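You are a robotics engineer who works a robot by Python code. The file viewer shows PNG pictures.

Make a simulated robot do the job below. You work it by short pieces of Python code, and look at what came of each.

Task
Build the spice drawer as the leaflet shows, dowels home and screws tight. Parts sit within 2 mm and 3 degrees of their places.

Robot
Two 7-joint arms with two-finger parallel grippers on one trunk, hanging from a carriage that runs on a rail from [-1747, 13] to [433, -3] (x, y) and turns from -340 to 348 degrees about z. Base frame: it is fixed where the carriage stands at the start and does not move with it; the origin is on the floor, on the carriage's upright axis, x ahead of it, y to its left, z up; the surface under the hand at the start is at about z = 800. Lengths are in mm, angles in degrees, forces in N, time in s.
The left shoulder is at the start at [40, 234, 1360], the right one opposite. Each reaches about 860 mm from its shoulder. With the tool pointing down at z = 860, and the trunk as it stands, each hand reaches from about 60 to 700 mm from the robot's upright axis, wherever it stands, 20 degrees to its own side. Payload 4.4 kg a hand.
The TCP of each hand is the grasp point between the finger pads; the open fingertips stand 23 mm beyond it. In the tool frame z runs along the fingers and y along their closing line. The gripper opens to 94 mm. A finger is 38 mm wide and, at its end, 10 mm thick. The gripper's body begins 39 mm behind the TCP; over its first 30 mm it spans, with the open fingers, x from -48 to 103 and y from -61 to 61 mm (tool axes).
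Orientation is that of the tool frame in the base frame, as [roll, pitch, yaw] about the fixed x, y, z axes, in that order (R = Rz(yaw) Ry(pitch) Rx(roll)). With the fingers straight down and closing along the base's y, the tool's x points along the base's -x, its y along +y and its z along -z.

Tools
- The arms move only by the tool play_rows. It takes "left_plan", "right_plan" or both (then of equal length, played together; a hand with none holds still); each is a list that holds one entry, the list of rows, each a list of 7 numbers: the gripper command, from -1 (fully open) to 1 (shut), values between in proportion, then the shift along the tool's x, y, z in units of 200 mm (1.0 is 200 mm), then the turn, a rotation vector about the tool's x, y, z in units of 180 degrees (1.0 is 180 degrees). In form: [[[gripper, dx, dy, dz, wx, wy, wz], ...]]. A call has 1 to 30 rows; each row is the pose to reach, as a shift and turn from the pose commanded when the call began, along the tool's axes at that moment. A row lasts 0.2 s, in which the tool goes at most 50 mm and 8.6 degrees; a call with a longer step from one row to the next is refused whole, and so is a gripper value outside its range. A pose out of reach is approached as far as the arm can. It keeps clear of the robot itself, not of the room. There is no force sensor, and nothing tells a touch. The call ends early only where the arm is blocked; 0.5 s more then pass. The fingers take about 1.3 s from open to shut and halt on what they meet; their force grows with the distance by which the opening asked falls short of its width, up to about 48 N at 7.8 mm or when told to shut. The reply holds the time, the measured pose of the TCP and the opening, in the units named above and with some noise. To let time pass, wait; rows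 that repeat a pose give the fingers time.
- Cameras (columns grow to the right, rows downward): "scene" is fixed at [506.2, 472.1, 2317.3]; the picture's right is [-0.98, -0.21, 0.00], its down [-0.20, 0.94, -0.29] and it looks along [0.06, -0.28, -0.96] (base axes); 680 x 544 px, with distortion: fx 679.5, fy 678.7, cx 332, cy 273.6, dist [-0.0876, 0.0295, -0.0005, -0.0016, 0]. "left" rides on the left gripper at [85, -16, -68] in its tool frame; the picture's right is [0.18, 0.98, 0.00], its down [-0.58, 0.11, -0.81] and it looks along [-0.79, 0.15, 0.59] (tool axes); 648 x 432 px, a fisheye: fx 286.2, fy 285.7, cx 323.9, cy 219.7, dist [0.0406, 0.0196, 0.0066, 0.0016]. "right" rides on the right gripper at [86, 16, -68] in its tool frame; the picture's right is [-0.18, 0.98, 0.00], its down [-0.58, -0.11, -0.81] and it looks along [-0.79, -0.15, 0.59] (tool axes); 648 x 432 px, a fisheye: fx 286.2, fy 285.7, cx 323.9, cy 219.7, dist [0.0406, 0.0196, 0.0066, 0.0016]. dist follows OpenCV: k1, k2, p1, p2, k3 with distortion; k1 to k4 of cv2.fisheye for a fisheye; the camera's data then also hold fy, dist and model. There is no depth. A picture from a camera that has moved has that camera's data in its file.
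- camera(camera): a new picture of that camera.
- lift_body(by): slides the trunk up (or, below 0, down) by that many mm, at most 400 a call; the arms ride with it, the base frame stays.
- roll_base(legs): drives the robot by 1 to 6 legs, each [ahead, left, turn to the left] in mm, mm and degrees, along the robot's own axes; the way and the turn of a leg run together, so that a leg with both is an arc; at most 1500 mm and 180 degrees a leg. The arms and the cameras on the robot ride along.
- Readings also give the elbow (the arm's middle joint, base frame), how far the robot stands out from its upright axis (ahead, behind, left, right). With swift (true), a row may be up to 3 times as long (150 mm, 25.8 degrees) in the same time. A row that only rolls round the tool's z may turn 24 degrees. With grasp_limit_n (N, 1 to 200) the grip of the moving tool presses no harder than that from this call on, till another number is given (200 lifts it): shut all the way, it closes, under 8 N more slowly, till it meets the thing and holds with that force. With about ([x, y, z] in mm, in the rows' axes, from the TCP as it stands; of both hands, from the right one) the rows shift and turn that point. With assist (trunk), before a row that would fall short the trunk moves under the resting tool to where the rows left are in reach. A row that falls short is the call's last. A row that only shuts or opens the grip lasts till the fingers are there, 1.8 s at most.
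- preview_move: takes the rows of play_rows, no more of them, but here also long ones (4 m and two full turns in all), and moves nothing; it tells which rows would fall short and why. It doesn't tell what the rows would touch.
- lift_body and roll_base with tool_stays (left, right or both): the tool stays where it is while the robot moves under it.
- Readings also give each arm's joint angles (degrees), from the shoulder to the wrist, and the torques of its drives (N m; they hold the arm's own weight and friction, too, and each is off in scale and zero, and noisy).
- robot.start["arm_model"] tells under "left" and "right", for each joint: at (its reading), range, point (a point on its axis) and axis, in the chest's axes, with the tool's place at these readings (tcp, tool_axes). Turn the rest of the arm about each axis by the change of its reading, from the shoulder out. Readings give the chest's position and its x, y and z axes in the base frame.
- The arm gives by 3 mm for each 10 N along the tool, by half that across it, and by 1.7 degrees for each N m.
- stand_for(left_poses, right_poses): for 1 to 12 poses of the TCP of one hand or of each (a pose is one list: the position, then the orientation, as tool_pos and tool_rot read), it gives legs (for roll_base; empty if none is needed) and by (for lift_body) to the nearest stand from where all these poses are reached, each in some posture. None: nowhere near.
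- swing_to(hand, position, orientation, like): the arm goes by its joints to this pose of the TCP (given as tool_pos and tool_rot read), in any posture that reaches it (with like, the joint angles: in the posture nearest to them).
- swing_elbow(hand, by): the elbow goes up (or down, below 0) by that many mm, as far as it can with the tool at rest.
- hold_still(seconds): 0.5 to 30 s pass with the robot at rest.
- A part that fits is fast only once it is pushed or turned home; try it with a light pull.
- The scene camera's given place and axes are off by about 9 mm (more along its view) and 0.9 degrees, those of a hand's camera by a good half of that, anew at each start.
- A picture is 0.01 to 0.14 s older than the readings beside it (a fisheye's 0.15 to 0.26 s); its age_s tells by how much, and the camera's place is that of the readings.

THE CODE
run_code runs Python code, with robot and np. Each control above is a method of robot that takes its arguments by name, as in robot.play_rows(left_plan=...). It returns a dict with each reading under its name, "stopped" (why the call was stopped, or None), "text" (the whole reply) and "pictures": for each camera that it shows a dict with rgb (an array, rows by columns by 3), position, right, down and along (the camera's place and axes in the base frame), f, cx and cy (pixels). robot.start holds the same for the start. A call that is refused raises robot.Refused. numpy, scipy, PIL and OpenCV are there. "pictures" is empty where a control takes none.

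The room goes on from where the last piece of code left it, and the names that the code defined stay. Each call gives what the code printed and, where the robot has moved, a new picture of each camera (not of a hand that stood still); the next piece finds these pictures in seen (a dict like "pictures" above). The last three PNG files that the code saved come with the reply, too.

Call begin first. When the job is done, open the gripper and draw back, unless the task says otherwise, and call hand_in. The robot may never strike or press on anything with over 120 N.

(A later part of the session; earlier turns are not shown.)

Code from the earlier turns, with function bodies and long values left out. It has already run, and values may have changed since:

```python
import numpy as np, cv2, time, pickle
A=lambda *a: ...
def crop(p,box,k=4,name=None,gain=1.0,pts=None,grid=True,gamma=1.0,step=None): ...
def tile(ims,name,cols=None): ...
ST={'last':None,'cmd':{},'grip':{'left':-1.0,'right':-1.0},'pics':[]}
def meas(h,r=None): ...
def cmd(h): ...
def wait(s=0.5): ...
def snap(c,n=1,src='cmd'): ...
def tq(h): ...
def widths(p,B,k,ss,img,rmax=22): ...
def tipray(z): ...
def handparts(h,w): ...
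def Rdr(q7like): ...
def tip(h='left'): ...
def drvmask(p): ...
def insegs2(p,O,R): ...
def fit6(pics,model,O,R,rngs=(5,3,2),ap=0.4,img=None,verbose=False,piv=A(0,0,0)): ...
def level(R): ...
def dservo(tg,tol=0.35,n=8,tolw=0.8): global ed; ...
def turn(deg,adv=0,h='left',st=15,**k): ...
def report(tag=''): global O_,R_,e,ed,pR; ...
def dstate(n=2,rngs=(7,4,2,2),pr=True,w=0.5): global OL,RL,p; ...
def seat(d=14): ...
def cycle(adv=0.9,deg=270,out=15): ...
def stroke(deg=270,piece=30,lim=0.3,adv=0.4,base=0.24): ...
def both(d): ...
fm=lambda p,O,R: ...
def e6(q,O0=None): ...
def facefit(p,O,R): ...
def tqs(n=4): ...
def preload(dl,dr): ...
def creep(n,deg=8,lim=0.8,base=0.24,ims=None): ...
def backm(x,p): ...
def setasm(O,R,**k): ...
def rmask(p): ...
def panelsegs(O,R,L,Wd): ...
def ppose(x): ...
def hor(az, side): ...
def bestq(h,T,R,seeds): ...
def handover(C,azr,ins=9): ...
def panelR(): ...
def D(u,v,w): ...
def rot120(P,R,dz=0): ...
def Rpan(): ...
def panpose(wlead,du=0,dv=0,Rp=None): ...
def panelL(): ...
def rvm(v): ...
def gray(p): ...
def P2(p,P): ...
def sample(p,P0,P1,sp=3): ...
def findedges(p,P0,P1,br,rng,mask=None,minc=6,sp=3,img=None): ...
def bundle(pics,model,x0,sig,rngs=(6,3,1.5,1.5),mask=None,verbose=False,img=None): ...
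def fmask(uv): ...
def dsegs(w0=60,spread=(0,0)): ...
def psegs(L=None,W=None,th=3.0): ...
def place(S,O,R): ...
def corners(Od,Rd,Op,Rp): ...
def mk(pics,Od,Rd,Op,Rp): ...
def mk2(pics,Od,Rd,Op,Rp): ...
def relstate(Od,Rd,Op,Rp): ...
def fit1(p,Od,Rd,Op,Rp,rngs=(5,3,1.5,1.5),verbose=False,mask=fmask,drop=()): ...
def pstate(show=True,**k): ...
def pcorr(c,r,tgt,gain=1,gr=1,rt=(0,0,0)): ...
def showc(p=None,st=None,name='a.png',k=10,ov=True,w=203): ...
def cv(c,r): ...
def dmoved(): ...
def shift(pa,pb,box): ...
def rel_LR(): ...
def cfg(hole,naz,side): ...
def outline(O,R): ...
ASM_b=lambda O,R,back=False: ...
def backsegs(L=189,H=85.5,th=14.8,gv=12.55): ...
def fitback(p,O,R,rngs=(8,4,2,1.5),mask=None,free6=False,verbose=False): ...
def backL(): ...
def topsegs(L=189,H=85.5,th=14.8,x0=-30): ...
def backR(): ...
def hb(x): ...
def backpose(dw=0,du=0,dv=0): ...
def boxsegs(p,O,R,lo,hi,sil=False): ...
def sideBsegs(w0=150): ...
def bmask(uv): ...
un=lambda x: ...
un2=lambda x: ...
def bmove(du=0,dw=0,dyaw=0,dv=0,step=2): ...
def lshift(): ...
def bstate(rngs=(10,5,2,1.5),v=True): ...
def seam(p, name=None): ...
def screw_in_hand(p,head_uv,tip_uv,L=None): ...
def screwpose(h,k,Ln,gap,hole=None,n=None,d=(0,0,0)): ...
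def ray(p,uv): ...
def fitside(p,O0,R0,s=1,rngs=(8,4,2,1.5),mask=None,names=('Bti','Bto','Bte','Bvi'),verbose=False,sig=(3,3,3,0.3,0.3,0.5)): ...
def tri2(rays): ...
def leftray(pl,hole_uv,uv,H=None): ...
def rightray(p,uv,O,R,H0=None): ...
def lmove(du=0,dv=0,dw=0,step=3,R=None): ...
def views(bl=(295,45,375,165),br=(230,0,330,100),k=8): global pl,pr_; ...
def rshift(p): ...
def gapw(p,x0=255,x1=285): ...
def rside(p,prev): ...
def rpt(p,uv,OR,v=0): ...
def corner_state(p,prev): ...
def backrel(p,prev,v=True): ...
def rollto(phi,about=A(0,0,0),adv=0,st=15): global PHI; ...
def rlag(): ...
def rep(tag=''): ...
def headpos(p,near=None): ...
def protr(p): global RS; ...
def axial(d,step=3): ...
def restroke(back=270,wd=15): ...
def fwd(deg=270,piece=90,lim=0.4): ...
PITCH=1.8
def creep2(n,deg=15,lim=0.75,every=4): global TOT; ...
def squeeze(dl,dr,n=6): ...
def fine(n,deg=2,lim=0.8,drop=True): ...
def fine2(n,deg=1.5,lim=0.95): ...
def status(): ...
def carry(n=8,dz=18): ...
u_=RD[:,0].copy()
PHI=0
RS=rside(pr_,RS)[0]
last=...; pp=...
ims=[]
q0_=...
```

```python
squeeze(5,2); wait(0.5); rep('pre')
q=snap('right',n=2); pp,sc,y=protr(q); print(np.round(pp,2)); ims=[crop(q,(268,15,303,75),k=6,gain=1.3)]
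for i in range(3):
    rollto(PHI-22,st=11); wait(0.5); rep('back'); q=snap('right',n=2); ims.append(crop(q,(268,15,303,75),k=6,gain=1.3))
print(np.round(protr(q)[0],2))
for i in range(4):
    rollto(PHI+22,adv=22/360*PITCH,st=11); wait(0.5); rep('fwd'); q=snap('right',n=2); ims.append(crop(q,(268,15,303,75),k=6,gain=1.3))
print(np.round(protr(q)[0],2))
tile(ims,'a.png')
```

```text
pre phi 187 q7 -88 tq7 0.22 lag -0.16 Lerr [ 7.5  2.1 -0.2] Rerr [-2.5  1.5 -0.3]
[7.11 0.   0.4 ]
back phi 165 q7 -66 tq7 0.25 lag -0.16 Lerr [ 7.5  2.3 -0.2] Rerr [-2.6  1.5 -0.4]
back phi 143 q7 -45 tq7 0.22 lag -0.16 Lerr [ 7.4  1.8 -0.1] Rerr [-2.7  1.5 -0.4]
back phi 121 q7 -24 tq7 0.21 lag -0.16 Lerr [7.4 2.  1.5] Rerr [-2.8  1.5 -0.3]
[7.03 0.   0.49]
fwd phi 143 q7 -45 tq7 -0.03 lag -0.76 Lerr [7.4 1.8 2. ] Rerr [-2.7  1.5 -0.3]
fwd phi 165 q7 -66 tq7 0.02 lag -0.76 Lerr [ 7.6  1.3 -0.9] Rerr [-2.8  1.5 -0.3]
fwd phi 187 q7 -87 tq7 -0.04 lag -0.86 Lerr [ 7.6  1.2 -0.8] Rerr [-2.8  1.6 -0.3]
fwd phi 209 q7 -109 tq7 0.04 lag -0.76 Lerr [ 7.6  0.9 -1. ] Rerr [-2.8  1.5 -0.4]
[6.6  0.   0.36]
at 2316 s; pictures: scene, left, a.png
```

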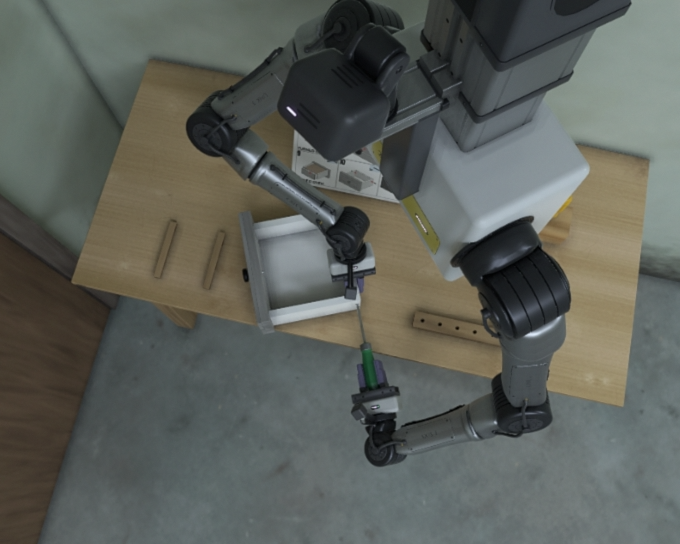

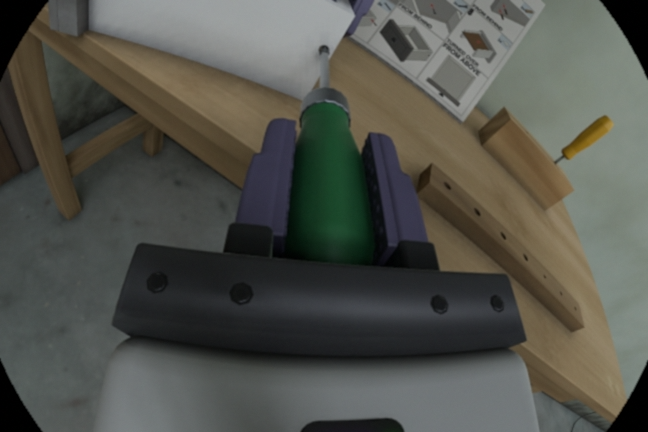

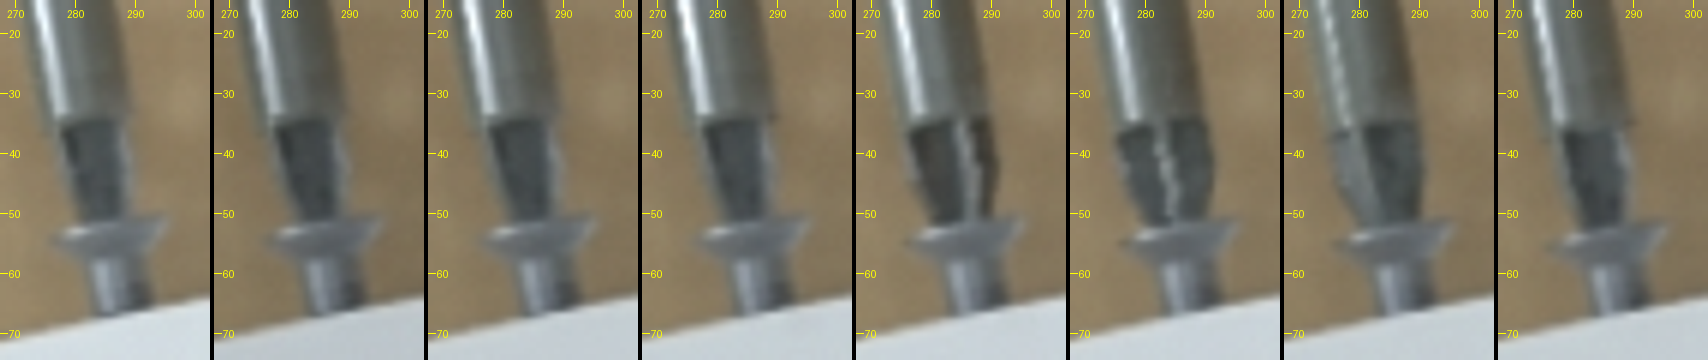

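```python
squeeze(2.5,1.5); wait(0.5); rep('pre')
def ratchet(n,lo=40,hi=220,piece=45,lim=0.5):
    ims=[]; ok=True
    for i in range(n):
        rollto(lo,st=20); ts=[]
        while PHI<hi-1:
            rollto(PHI+piece,adv=piece/360*PITCH,st=11.25); t=0.23-tq('left')[6]; ts.append(round(float(t),2))
            if t>lim or t<0.1: ok=False; break
        q=snap('right',n=2); pp,sc,y=protr(q); rep(str(ts)); print('   out',np.round(pp,2),round(sc,2),np.round(y,2),'open',ST['last']['left_opening'])
        ims.append(crop(q,(262,20,312,140),k=5,gain=1.3))
        if not ok: break
    tile(ims,'a.png')
ratchet(5)
```

```text
pre phi 209 q7 -109 tq7 0.00 lag -0.66 Lerr [10.   1.  -0.9] Rerr [-4.3  1.5 -0.4]
[0.16, 0.29, 0.38, 0.35] phi 220 q7 -120 tq7 -0.12 lag -0.96 Lerr [10.3  2.7  0.5] Rerr [-4.4  1.4 -0.6]
   out [6.25 0.   0.29] 0.61 [-0.1   0.13  0.25] open 27.0
[0.36, 0.32, 0.29, 0.37] phi 220 q7 -120 tq7 -0.14 lag -0.96 Lerr [11.2  1.4 -0.2] Rerr [-4.5  1.4 -0.6]
   out [14.4   0.    1.21] 0.66 [-0.1   0.23  0.29] open 27.0
[0.33, 0.34, 0.28, 0.38] phi 220 q7 -120 tq7 -0.15 lag -0.85 Lerr [9.2 0.4 0.3] Rerr [-4.4  1.4 -0.5]
   out [17.32  0.    0.76] 0.67 [-0.13  0.29  0.31] open 27.0
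[0.37, 0.38, 0.32, 0.4] phi 220 q7 -120 tq7 -0.17 lag -0.84 Lerr [10.4  2.2  0.8] Rerr [-4.6  1.4 -0.5]
   out [16.86  0.    0.76] 0.68 [-0.11  0.27  0.32] open 27.0
[0.41, 0.32, 0.35, 0.43] phi 220 q7 -119 tq7 -0.20 lag -0.96 Lerr [9.3 3.7 1.7] Rerr [-4.6  1.4 -0.5]
   out [18.54  0.    0.68] 0.69 [-0.12  0.24  0.35] open 27.0
at 2353 s; pictures: scene, left, a.png
```

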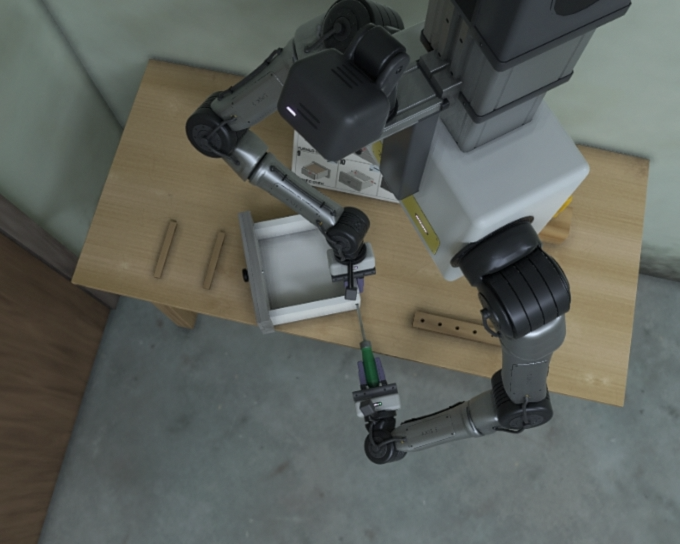

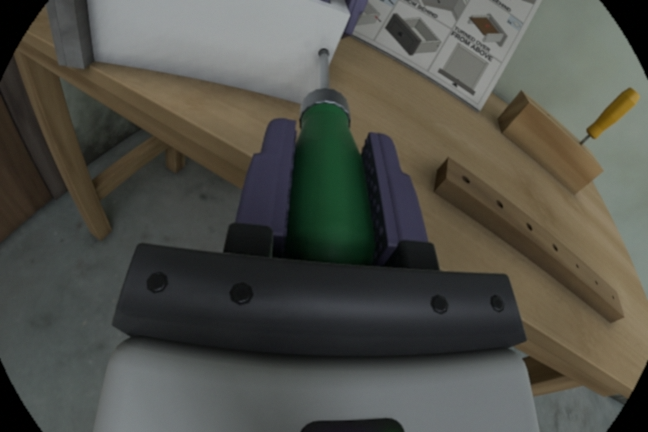

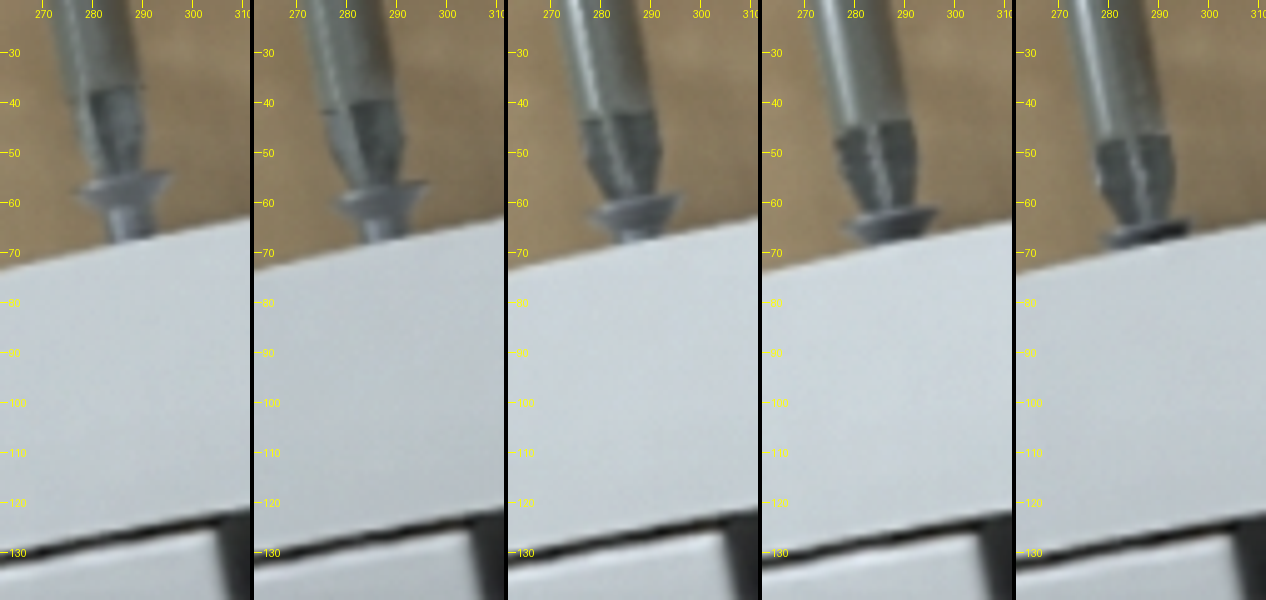

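```python
def seam(p):
    g=gray(p).astype(float); out=[]
    O,R=RS
    for w in np.linspace(189,198,10):
        uv=P2(p,O+R@A(94.8,22.25,w))[0]; c=int(round(uv[0])); r=int(round(uv[1]))
        col=g[r-8:r+9,c]; top=col[:3].mean(); bot=col[-3:].mean()
        k=np.argmin(col); ref=np.where(np.arange(17)<k,top,bot); ref[k]=(top+bot)/2
        out.append(np.sum(1-(col/ref)**2.2))
    return float(np.mean(out))
q=snap('right',n=2); print('seam',seam(q))
squeeze(2.5,1.2); wait(0.5); rep('pre')
ratchet(2,lim=0.55); q=snap('right',n=2); print('seam',seam(q))
```

```text
seam 2.520955816520333
pre phi 220 q7 -119 tq7 0.00 lag -0.86 Lerr [11.4  3.3  1.4] Rerr [-5.9  1.4 -0.7]
[0.46, 0.29, 0.35, 0.37] phi 220 q7 -119 tq7 -0.14 lag -1.15 Lerr [12.7  1.5  0.2] Rerr [-5.7  1.3 -0.6]
   out [17.24  0.    0.65] 0.68 [-0.13  0.26  0.39] open 27.0
[0.51, 0.43, 0.45, 0.38] phi 220 q7 -119 tq7 -0.15 lag -1.23 Lerr [10.8  2.7 -0.7] Rerr [-5.5  1.3 -0.5]
   out [17.76  0.    0.53] 0.68 [-0.15  0.23  0.38] open 27.0
seam 2.531529166801053
at 2370 s; pictures: scene, left, a.png
```

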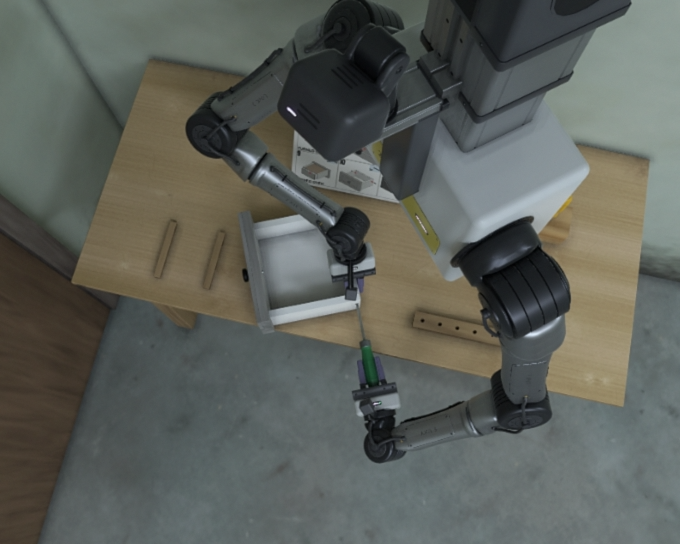

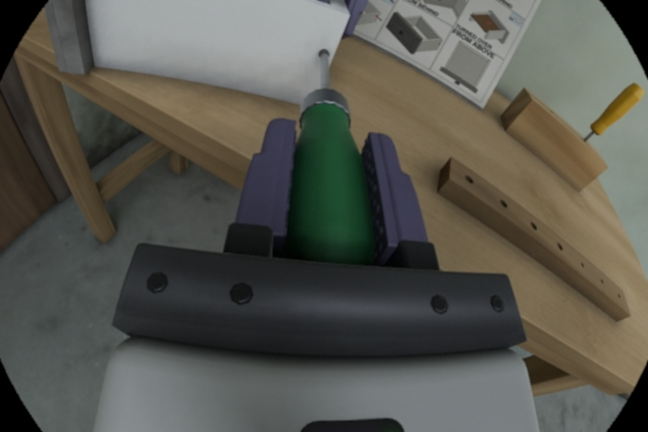

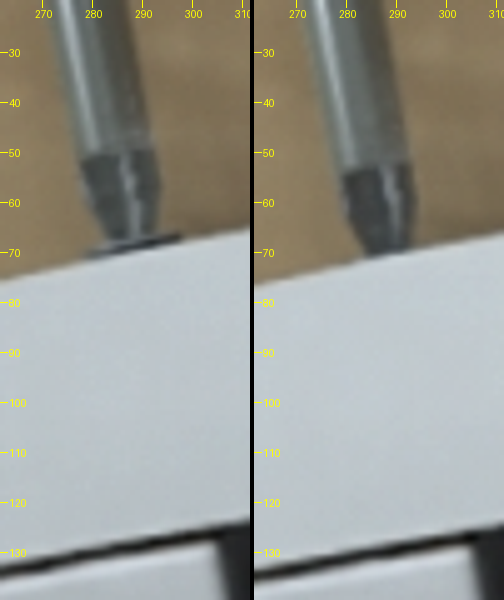

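```python
def creep3(deg=15,lim=0.6,hi=220,smin=0.0,n=99):
    ims=[]; i=0
    while PHI+deg<=hi+1e-6 and i<n:
        i+=1
        rollto(PHI+deg,adv=deg/360*PITCH,st=5)
        ts=[tq('left')[6]]; wait(0.5); ts.append(tq('left')[6]); t=0.23-np.mean(ts)
        q=snap('right',n=1); s=seam(q)
        print('phi %.1f tq %.2f lag %.2f seam %.2f Lerr %.1f Rerr %.1f open %.1f'%(PHI,t,rlag(),s,u_@(meas('left')[0]-cmd('left')[0]),u_@(meas('right')[0]-cmd('right')[0]),ST['last']['left_opening']))
        ims.append(crop(q,(268,45,312,142),k=5,gain=1.3))
        if t>lim or t<0.15 or s<smin: break
    tile(ims[::max(1,len(ims)//6)][-6:]+ims[-1:],'a.png')
rollto(40,st=20); creep3(smin=1.0)
```

```text
phi 55.0 tq 0.42 lag -1.07 seam 2.45 Lerr 10.8 Rerr -5.5 open 27.0
phi 70.0 tq 0.41 lag -0.97 seam 2.69 Lerr 11.4 Rerr -5.5 open 27.0
phi 85.0 tq 0.40 lag -1.06 seam 2.62 Lerr 11.4 Rerr -5.4 open 27.0
phi 100.0 tq 0.40 lag -0.76 seam 2.55 Lerr 11.4 Rerr -5.4 open 27.0
phi 115.0 tq 0.43 lag -1.36 seam 2.57 Lerr 11.4 Rerr -5.4 open 27.0
phi 130.0 tq 0.41 lag -0.86 seam 2.44 Lerr 11.3 Rerr -5.3 open 27.0
phi 145.0 tq 0.37 lag -0.96 seam 2.45 Lerr 10.7 Rerr -5.2 open 27.0
phi 160.0 tq 0.48 lag -1.26 seam 2.75 Lerr 11.9 Rerr -5.3 open 27.0
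phi 175.0 tq 0.45 lag -1.06 seam 3.03 Lerr 11.7 Rerr -5.2 open 27.0
phi 190.0 tq 0.41 lag -0.86 seam 3.14 Lerr 11.7 Rerr -5.2 open 27.0
phi 205.0 tq 0.38 lag -1.16 seam 3.18 Lerr 11.7 Rerr -5.1 open 27.0
phi 220.0 tq 0.41 lag -0.95 seam 3.21 Lerr 11.8 Rerr -5.1 open 27.0
at 2390 s; pictures: scene, a.png
```

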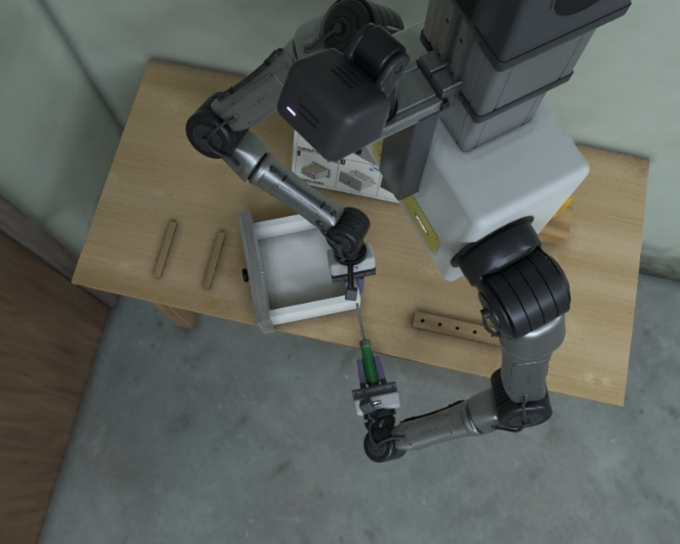

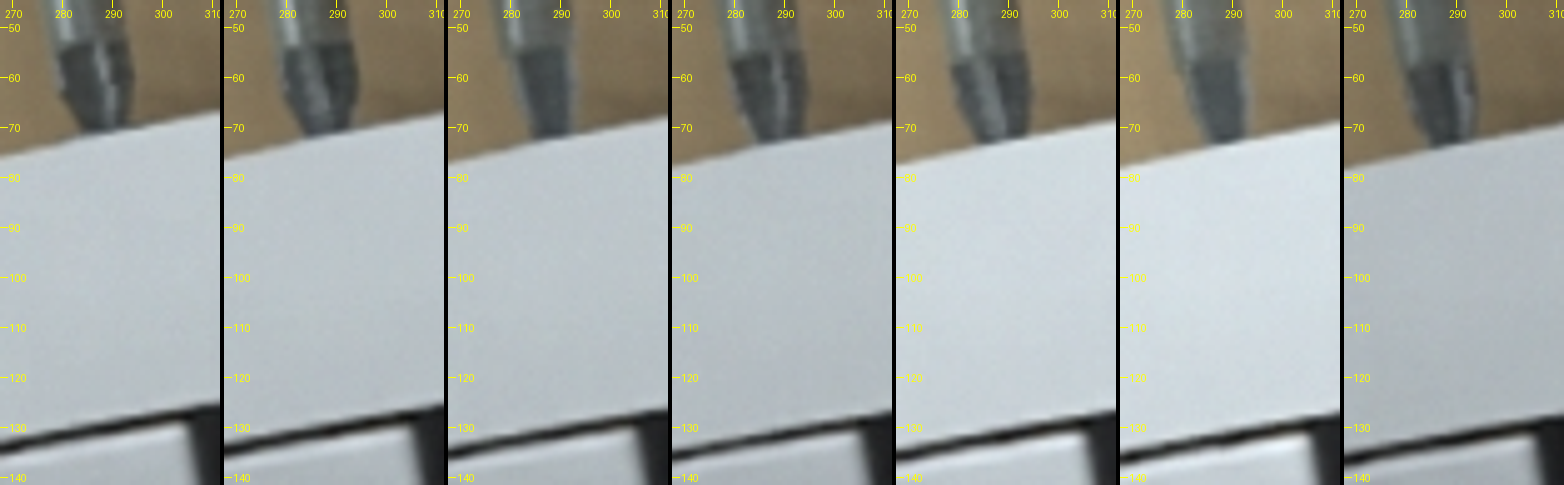

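```python
q=snap('right',n=3); RS,y,loc,yw=backrel(q,RS); print(seam(q))
pl=snap('left',n=2)
tile([crop(q,(240,45,330,150),k=8,gain=1.1),crop(pl,(300,25,350,80),k=12,gain=1.2)],'a.png')
```

```text
back du,dw,yaw [-0.11  0.19  0.32] | tcp uvw [ 65.5  13.7 193.4] tool yaw -0.24 | side moved [-0.8  0.   0.1] 0.08 0.1
2.5119671060238837
at 2390 s; pictures: a.png
```

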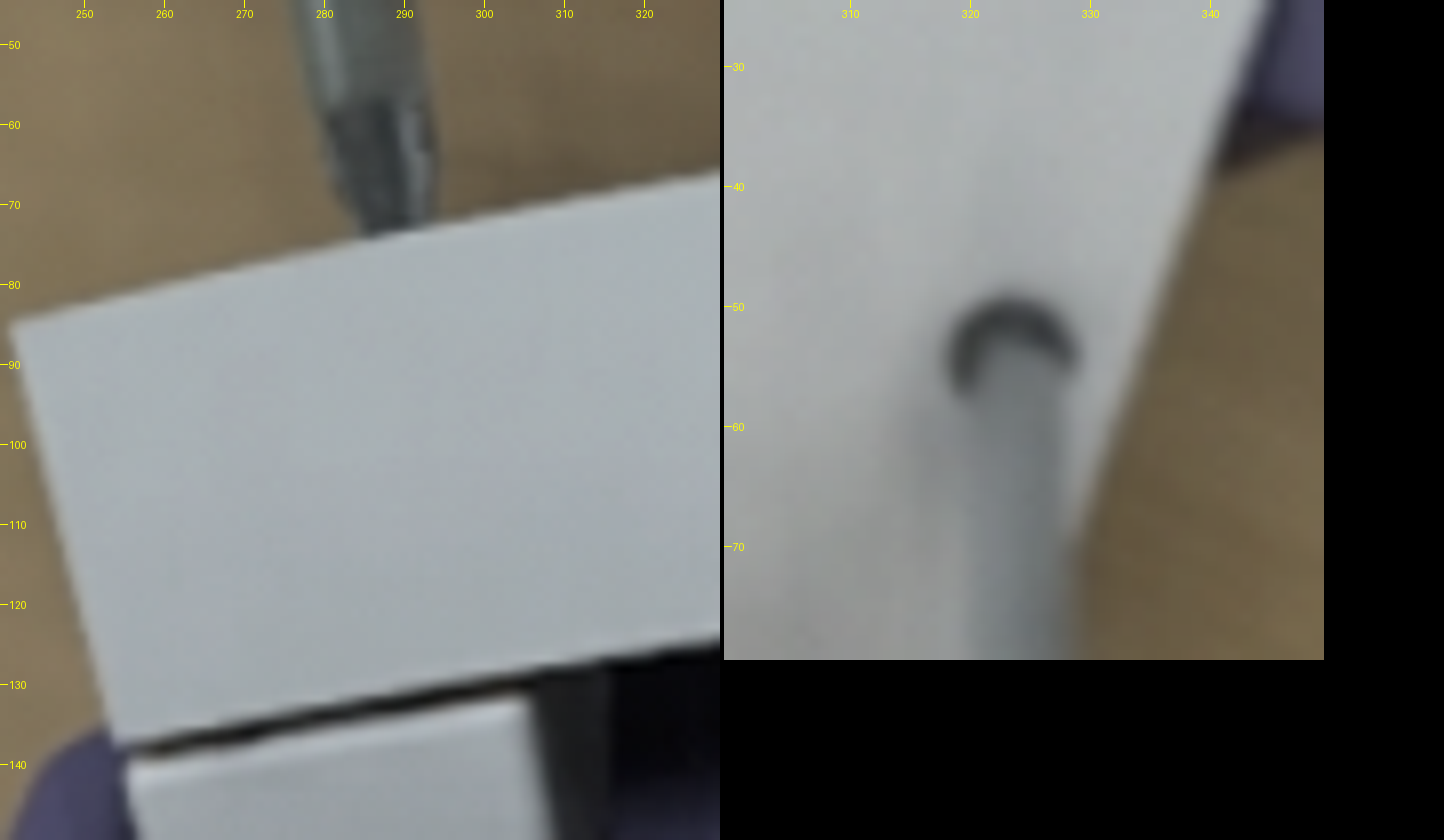

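```python
def creep3(deg=15,lim=0.6,hi=220,smin=0.0,n=99):
    global RS
    ims=[]; i=0
    while PHI+deg<=hi+1e-6 and i<n:
        i+=1
        rollto(PHI+deg,adv=deg/360*PITCH,st=5)
        ts=[tq('left')[6]]; wait(0.5); ts.append(tq('left')[6]); t=0.23-np.mean(ts)
        q=snap('right',n=1); RS=rside(q,RS)[0]; s=seam(q)
        print('phi %.1f tq %.2f lag %.2f seam %.2f Lerr %.1f Rerr %.1f open %.1f'%(PHI,t,rlag(),s,u_@(meas('left')[0]-cmd('left')[0]),u_@(meas('right')[0]-cmd('right')[0]),ST['last']['left_opening']))
        ims.append(crop(q,(268,48,312,148),k=5,gain=1.3))
        if t>lim or t<0.15 or s<smin: break
    tile(ims[::max(1,len(ims)//6)][-6:]+ims[-1:],'a.png')
rollto(40,st=20); squeeze(1,0.3); creep3(deg=15,smin=1.0)
```

```text
phi 55.0 tq 0.41 lag -0.96 seam 2.40 Lerr 11.9 Rerr -5.7 open 27.0
phi 70.0 tq 0.43 lag -1.16 seam 2.25 Lerr 11.7 Rerr -5.7 open 27.0
phi 85.0 tq 0.39 lag -0.96 seam 2.08 Lerr 10.9 Rerr -5.8 open 27.0
phi 100.0 tq 0.41 lag -1.06 seam 1.93 Lerr 10.9 Rerr -5.8 open 27.0
phi 115.0 tq 0.50 lag -1.06 seam 1.66 Lerr 10.8 Rerr -5.9 open 27.0
phi 130.0 tq 0.43 lag -0.96 seam 1.44 Lerr 12.0 Rerr -5.6 open 27.0
phi 145.0 tq 0.44 lag -1.06 seam 1.25 Lerr 12.0 Rerr -5.6 open 27.0
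phi 160.0 tq 0.43 lag -0.96 seam 1.01 Lerr 11.9 Rerr -5.6 open 27.0
phi 175.0 tq 0.45 lag -1.06 seam 0.85 Lerr 11.8 Rerr -5.6 open 27.0
at 2407 s; pictures: scene, left, a.png
```

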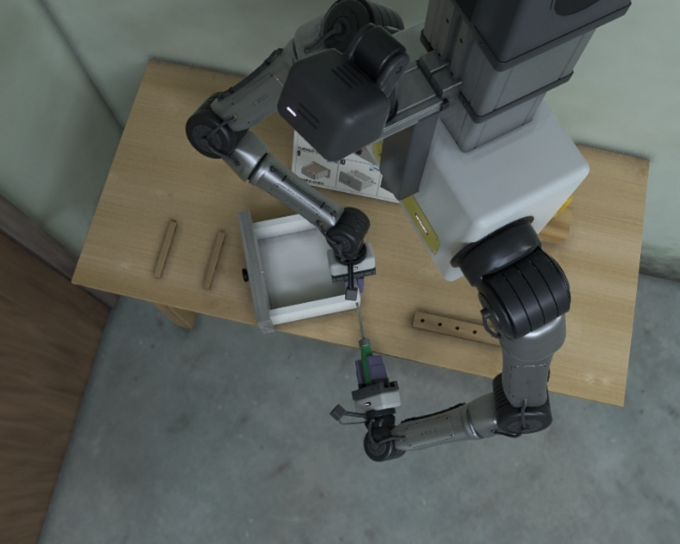

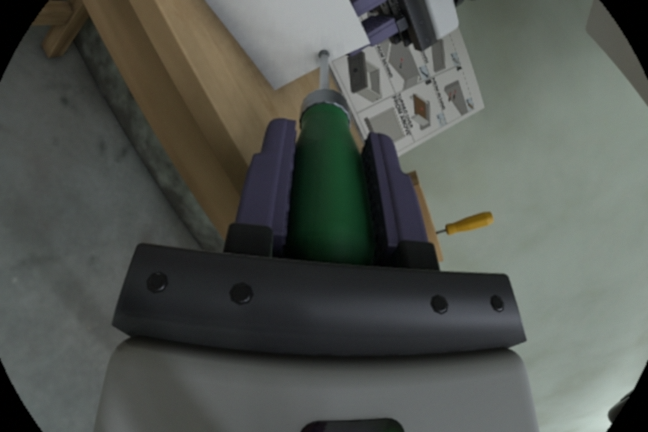

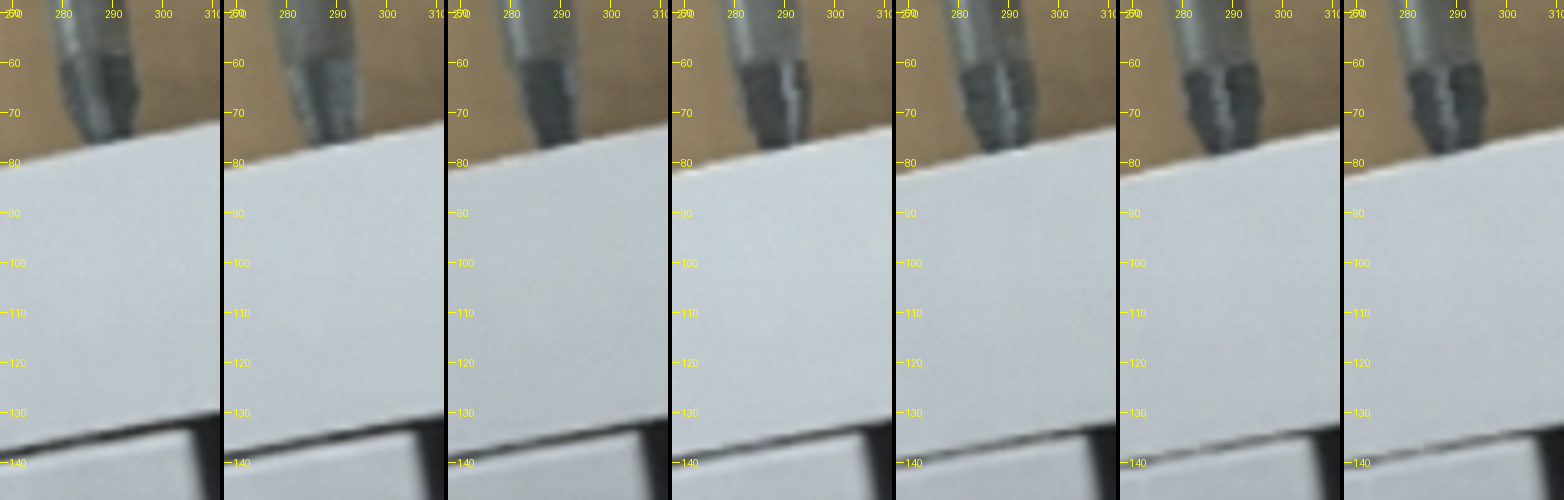

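```python
rollto(110,st=15); squeeze(1.7,0.8); wait(0.5); rep('pre')
creep3(deg=4,lim=0.58,smin=-9,n=22)
```

```text
pre phi 110 q7 -12 tq7 0.22 lag 0.04 Lerr [13.2  0.6  0.3] Rerr [-6.6  1.1 -0.6]
phi 114.0 tq -0.01 lag -0.16 seam 0.72 Lerr 13.2 Rerr -6.6 open 27.0
at 2411 s; pictures: scene, left, a.png
```

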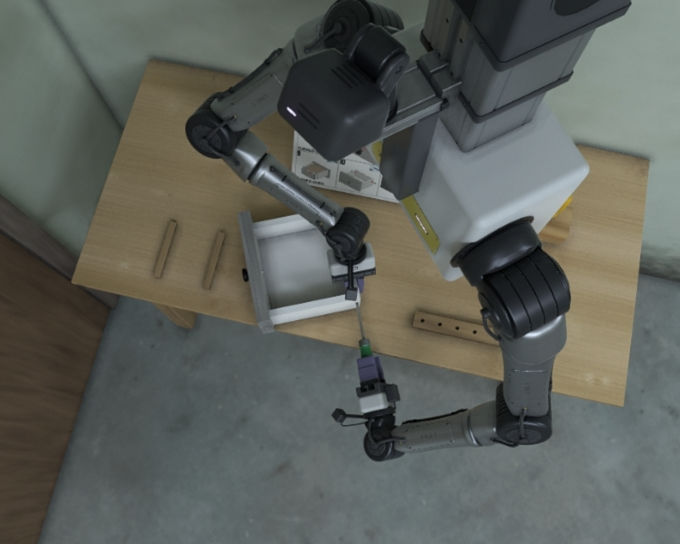

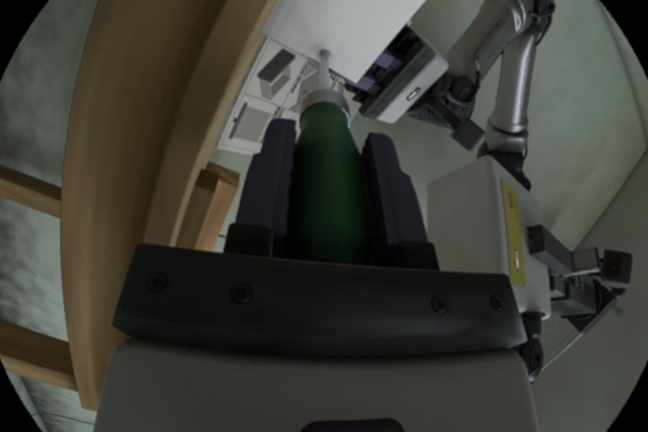

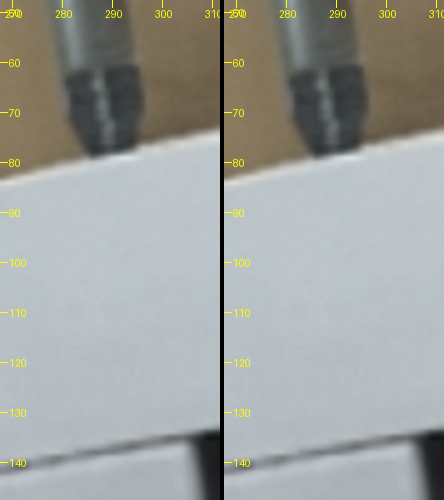

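```python
for j in range(3):
    creep3(deg=4,lim=0.58,smin=-9,n=1)
    if 0.23-tq('left')[6]>0.25: break
creep3(deg=4,lim=0.58,smin=-9,n=20)
```

```text
phi 118.0 tq 0.06 lag -0.56 seam 0.76 Lerr 12.2 Rerr -6.5 open 27.0
phi 122.0 tq 0.05 lag -0.16 seam 0.71 Lerr 12.1 Rerr -6.5 open 27.0
phi 126.0 tq 0.48 lag -0.86 seam 0.62 Lerr 12.1 Rerr -6.5 open 27.0
phi 130.0 tq 0.43 lag -0.96 seam 0.37 Lerr 13.2 Rerr -6.5 open 27.0
phi 134.0 tq 0.50 lag -1.16 seam 0.37 Lerr 12.7 Rerr -6.5 open 27.0
phi 138.0 tq 0.59 lag -1.06 seam 0.51 Lerr 12.6 Rerr -6.4 open 27.0
at 2418 s; pictures: scene, left, a.png
```

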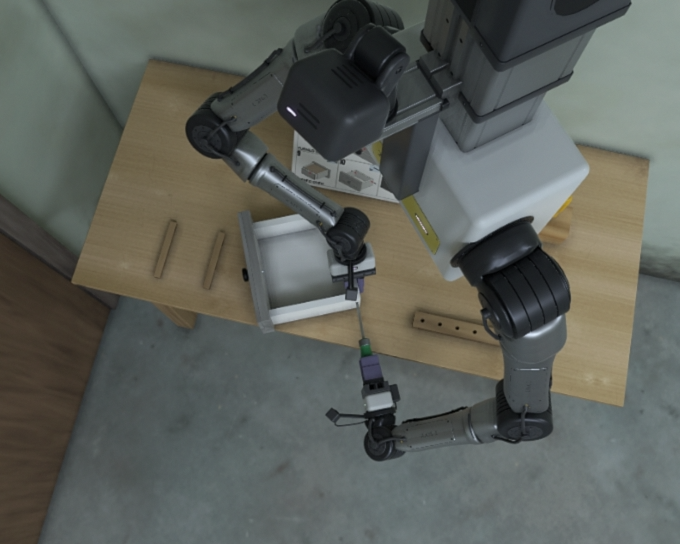

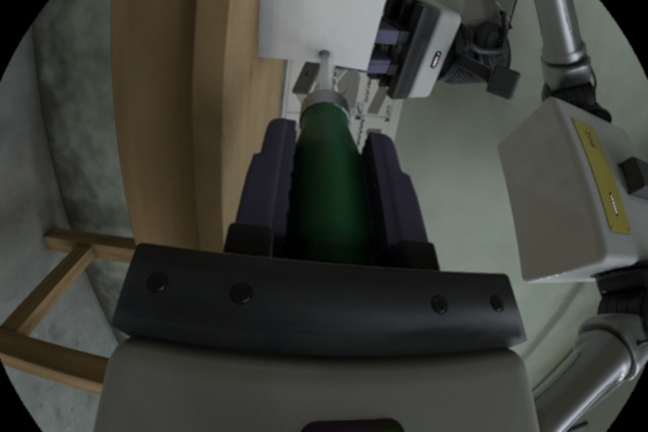

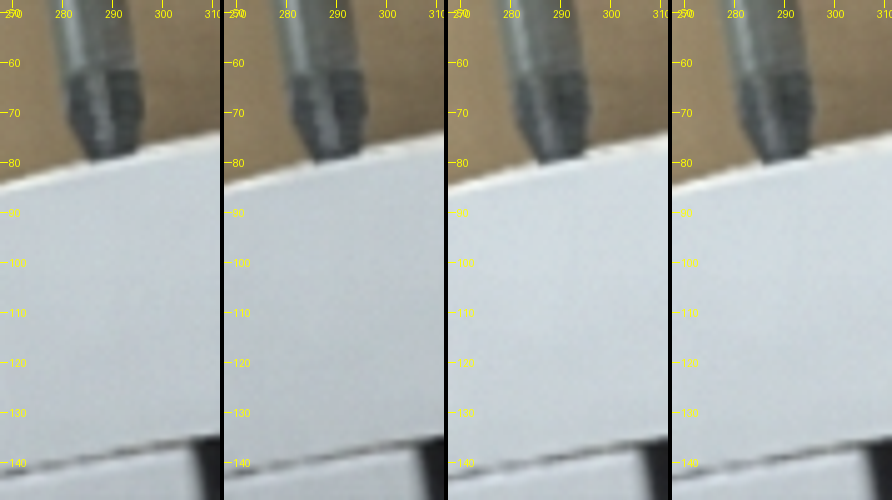

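```python
creep3(deg=1.5,lim=0.88,smin=-9,n=16)
```

```text
phi 139.5 tq 0.55 lag -1.26 seam 0.29 Lerr 12.6 Rerr -6.4 open 27.0
phi 141.0 tq 0.66 lag -1.36 seam 0.35 Lerr 12.5 Rerr -6.4 open 27.0
phi 142.5 tq 0.62 lag -1.46 seam 0.46 Lerr 12.5 Rerr -6.3 open 27.0
phi 144.0 tq 0.60 lag -1.36 seam 0.23 Lerr 12.5 Rerr -6.3 open 27.0
phi 145.5 tq 0.66 lag -1.56 seam 0.32 Lerr 12.6 Rerr -6.2 open 27.0
phi 147.0 tq 0.69 lag -1.56 seam 0.25 Lerr 12.6 Rerr -6.2 open 27.0
phi 148.5 tq 0.74 lag -1.66 seam 0.37 Lerr 11.7 Rerr -6.1 open 27.0
phi 150.0 tq 0.80 lag -1.56 seam 0.20 Lerr 11.7 Rerr -6.1 open 27.0
phi 151.5 tq 0.69 lag -1.66 seam 0.17 Lerr 13.0 Rerr -5.9 open 27.0
phi 153.0 tq 0.66 lag -1.96 seam 0.23 Lerr 13.1 Rerr -6.0 open 27.0
phi 154.5 tq 0.55 lag -1.36 seam 0.18 Lerr 12.7 Rerr -6.0 open 27.0
phi 156.0 tq 0.60 lag -1.36 seam 0.20 Lerr 12.6 Rerr -6.0 open 27.0
phi 157.5 tq 0.86 lag -1.76 seam 0.24 Lerr 13.2 Rerr -6.0 open 27.0
phi 159.0 tq 0.71 lag -1.76 seam 0.03 Lerr 13.2 Rerr -6.0 open 27.1
phi 160.5 tq 0.80 lag -1.36 seam 0.15 Lerr 13.5 Rerr -6.2 open 27.1
phi 162.0 tq 0.86 lag -1.56 seam 0.11 Lerr 13.4 Rerr -6.2 open 27.1
at 2434 s; pictures: scene, left, a.png
```

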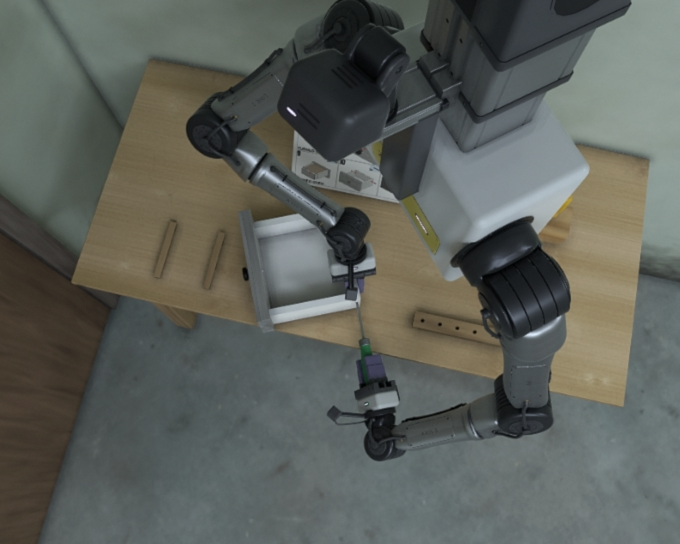

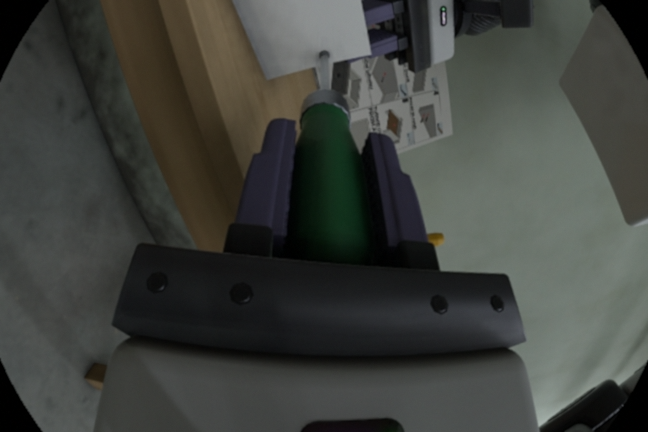

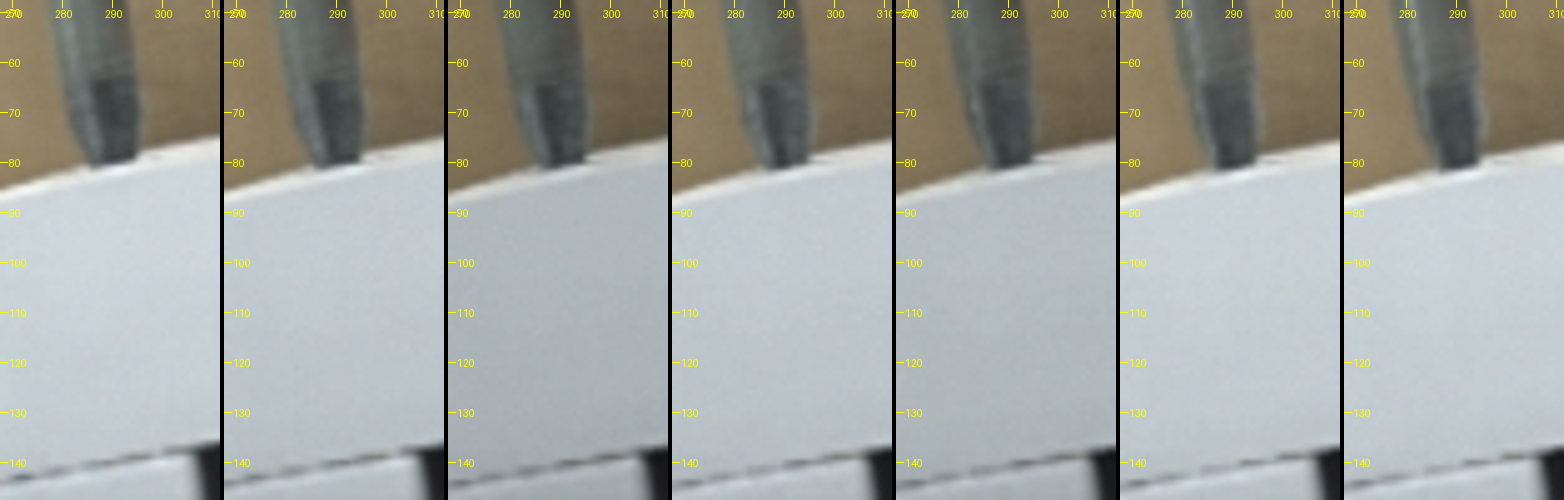

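```python
squeeze(0.8,0.4); wait(0.5)
creep3(deg=1.5,lim=0.97,smin=-9,n=6)
print([round(0.23-(wait(0.5),tq('left')[6])[1],2) for _ in range(4)])
```

```text
phi 163.5 tq 0.88 lag -1.86 seam 0.10 Lerr 13.9 Rerr -6.8 open 27.1
phi 165.0 tq 0.55 lag -1.56 seam -0.02 Lerr 13.9 Rerr -6.8 open 27.1
phi 166.5 tq 0.46 lag -1.86 seam -0.01 Lerr 13.6 Rerr -7.1 open 27.1
phi 168.0 tq 0.62 lag -1.56 seam -0.01 Lerr 14.0 Rerr -6.6 open 27.1
phi 169.5 tq 0.83 lag -1.66 seam -0.03 Lerr 12.8 Rerr -6.8 open 27.1
phi 171.0 tq 0.56 lag -1.76 seam 0.08 Lerr 14.7 Rerr -5.7 open 27.1
[np.float64(0.9), np.float64(0.89), np.float64(0.65), np.float64(0.36)]
at 2444 s; pictures: scene, left, a.png
```

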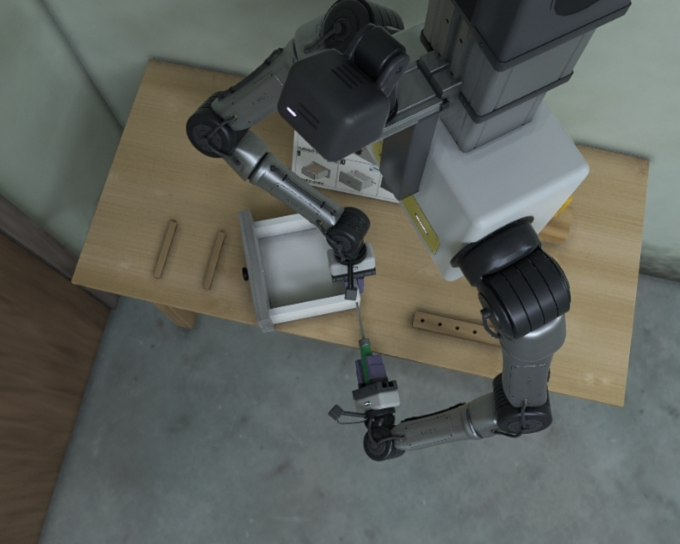

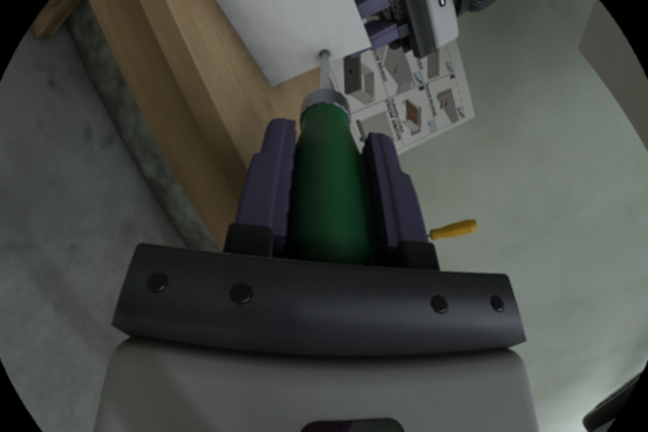

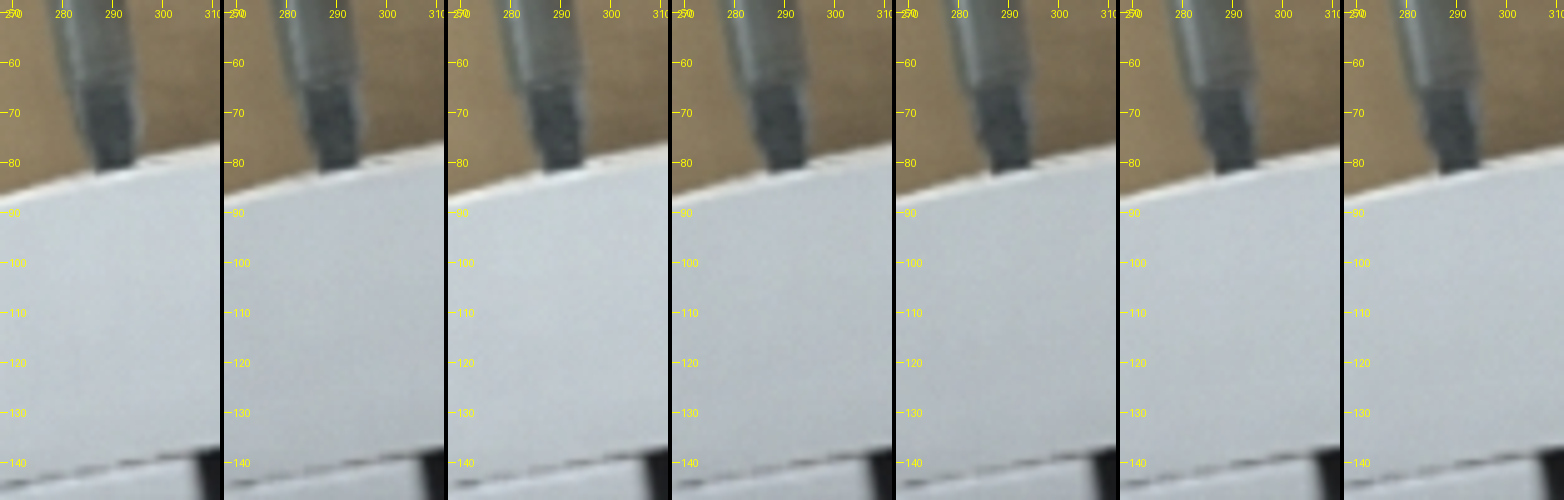

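```python
def samp(n=10):
    T=[];Lg=[]
    for i in range(n):
        wait(0.5); T.append(0.23-tq('left')[6]); Lg.append(rlag())
    print('phi %.1f'%PHI,'tq',np.round(T,2),'mean %.2f max %.2f lag %.2f'%(np.mean(T),np.max(T),np.mean(Lg)),'Lerr %.1f'%(u_@(meas('left')[0]-cmd('left')[0])),'open',ST['last']['left_opening'])
    return np.mean(T),np.mean(Lg)
samp()
q=snap('right',n=2); RS,y,loc,yw=backrel(q,RS)
crop(q,(235,45,345,165),k=8,gain=1.1,name='a.png')
```

```text
phi 171.0 tq [0.7  0.72 0.72 0.67 0.69 0.71 0.69 0.69 0.72 0.66] mean 0.70 max 0.72 lag -1.66 Lerr 12.1 open 27.1
back du,dw,yaw [ 0.3   0.18 -0.23] | tcp uvw [ 67.5  11.2 194.5] tool yaw -0.33 | side moved [-0.1 -0.8  0.3] 0.09 0.08
at 2449 s; pictures: scene, a.png
```

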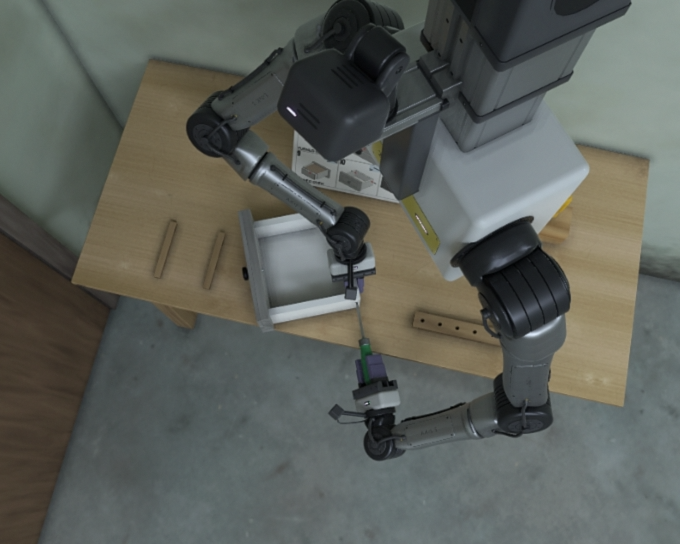

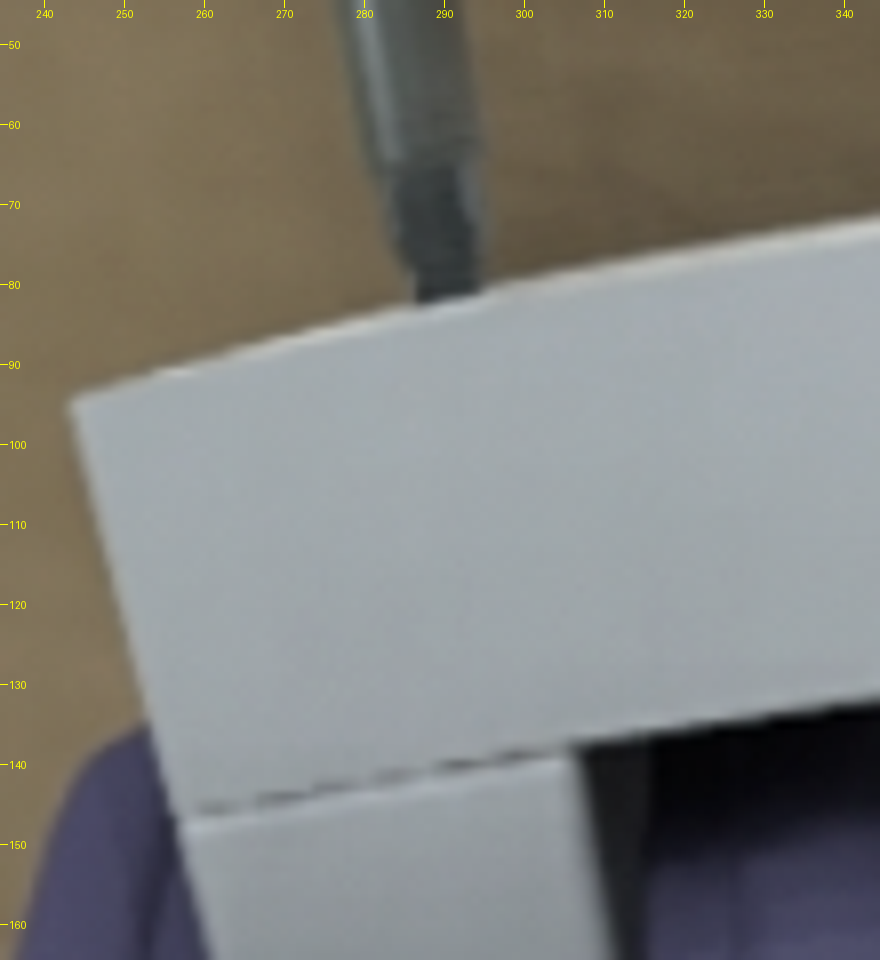

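```python
ims=[]
for i in range(7):
    rollto(PHI+1.5,st=2); m,lg=samp(4); ims.append(crop(snap('right',n=1),(270,50,310,95),k=6,gain=1.3))
    if m>0.88 or m<0.4 or ST['last']['left_opening']>28.3: break
tile(ims,'a.png')
```

```text
phi 172.5 tq [0.75 0.76 0.81 0.69] mean 0.75 max 0.81 lag -1.66 Lerr 12.0 open 27.1
phi 174.0 tq [0.95 0.74 0.82 1.18] mean 0.92 max 1.18 lag -1.54 Lerr 12.9 open 27.1
at 2454 s; pictures: scene, left, a.png
```

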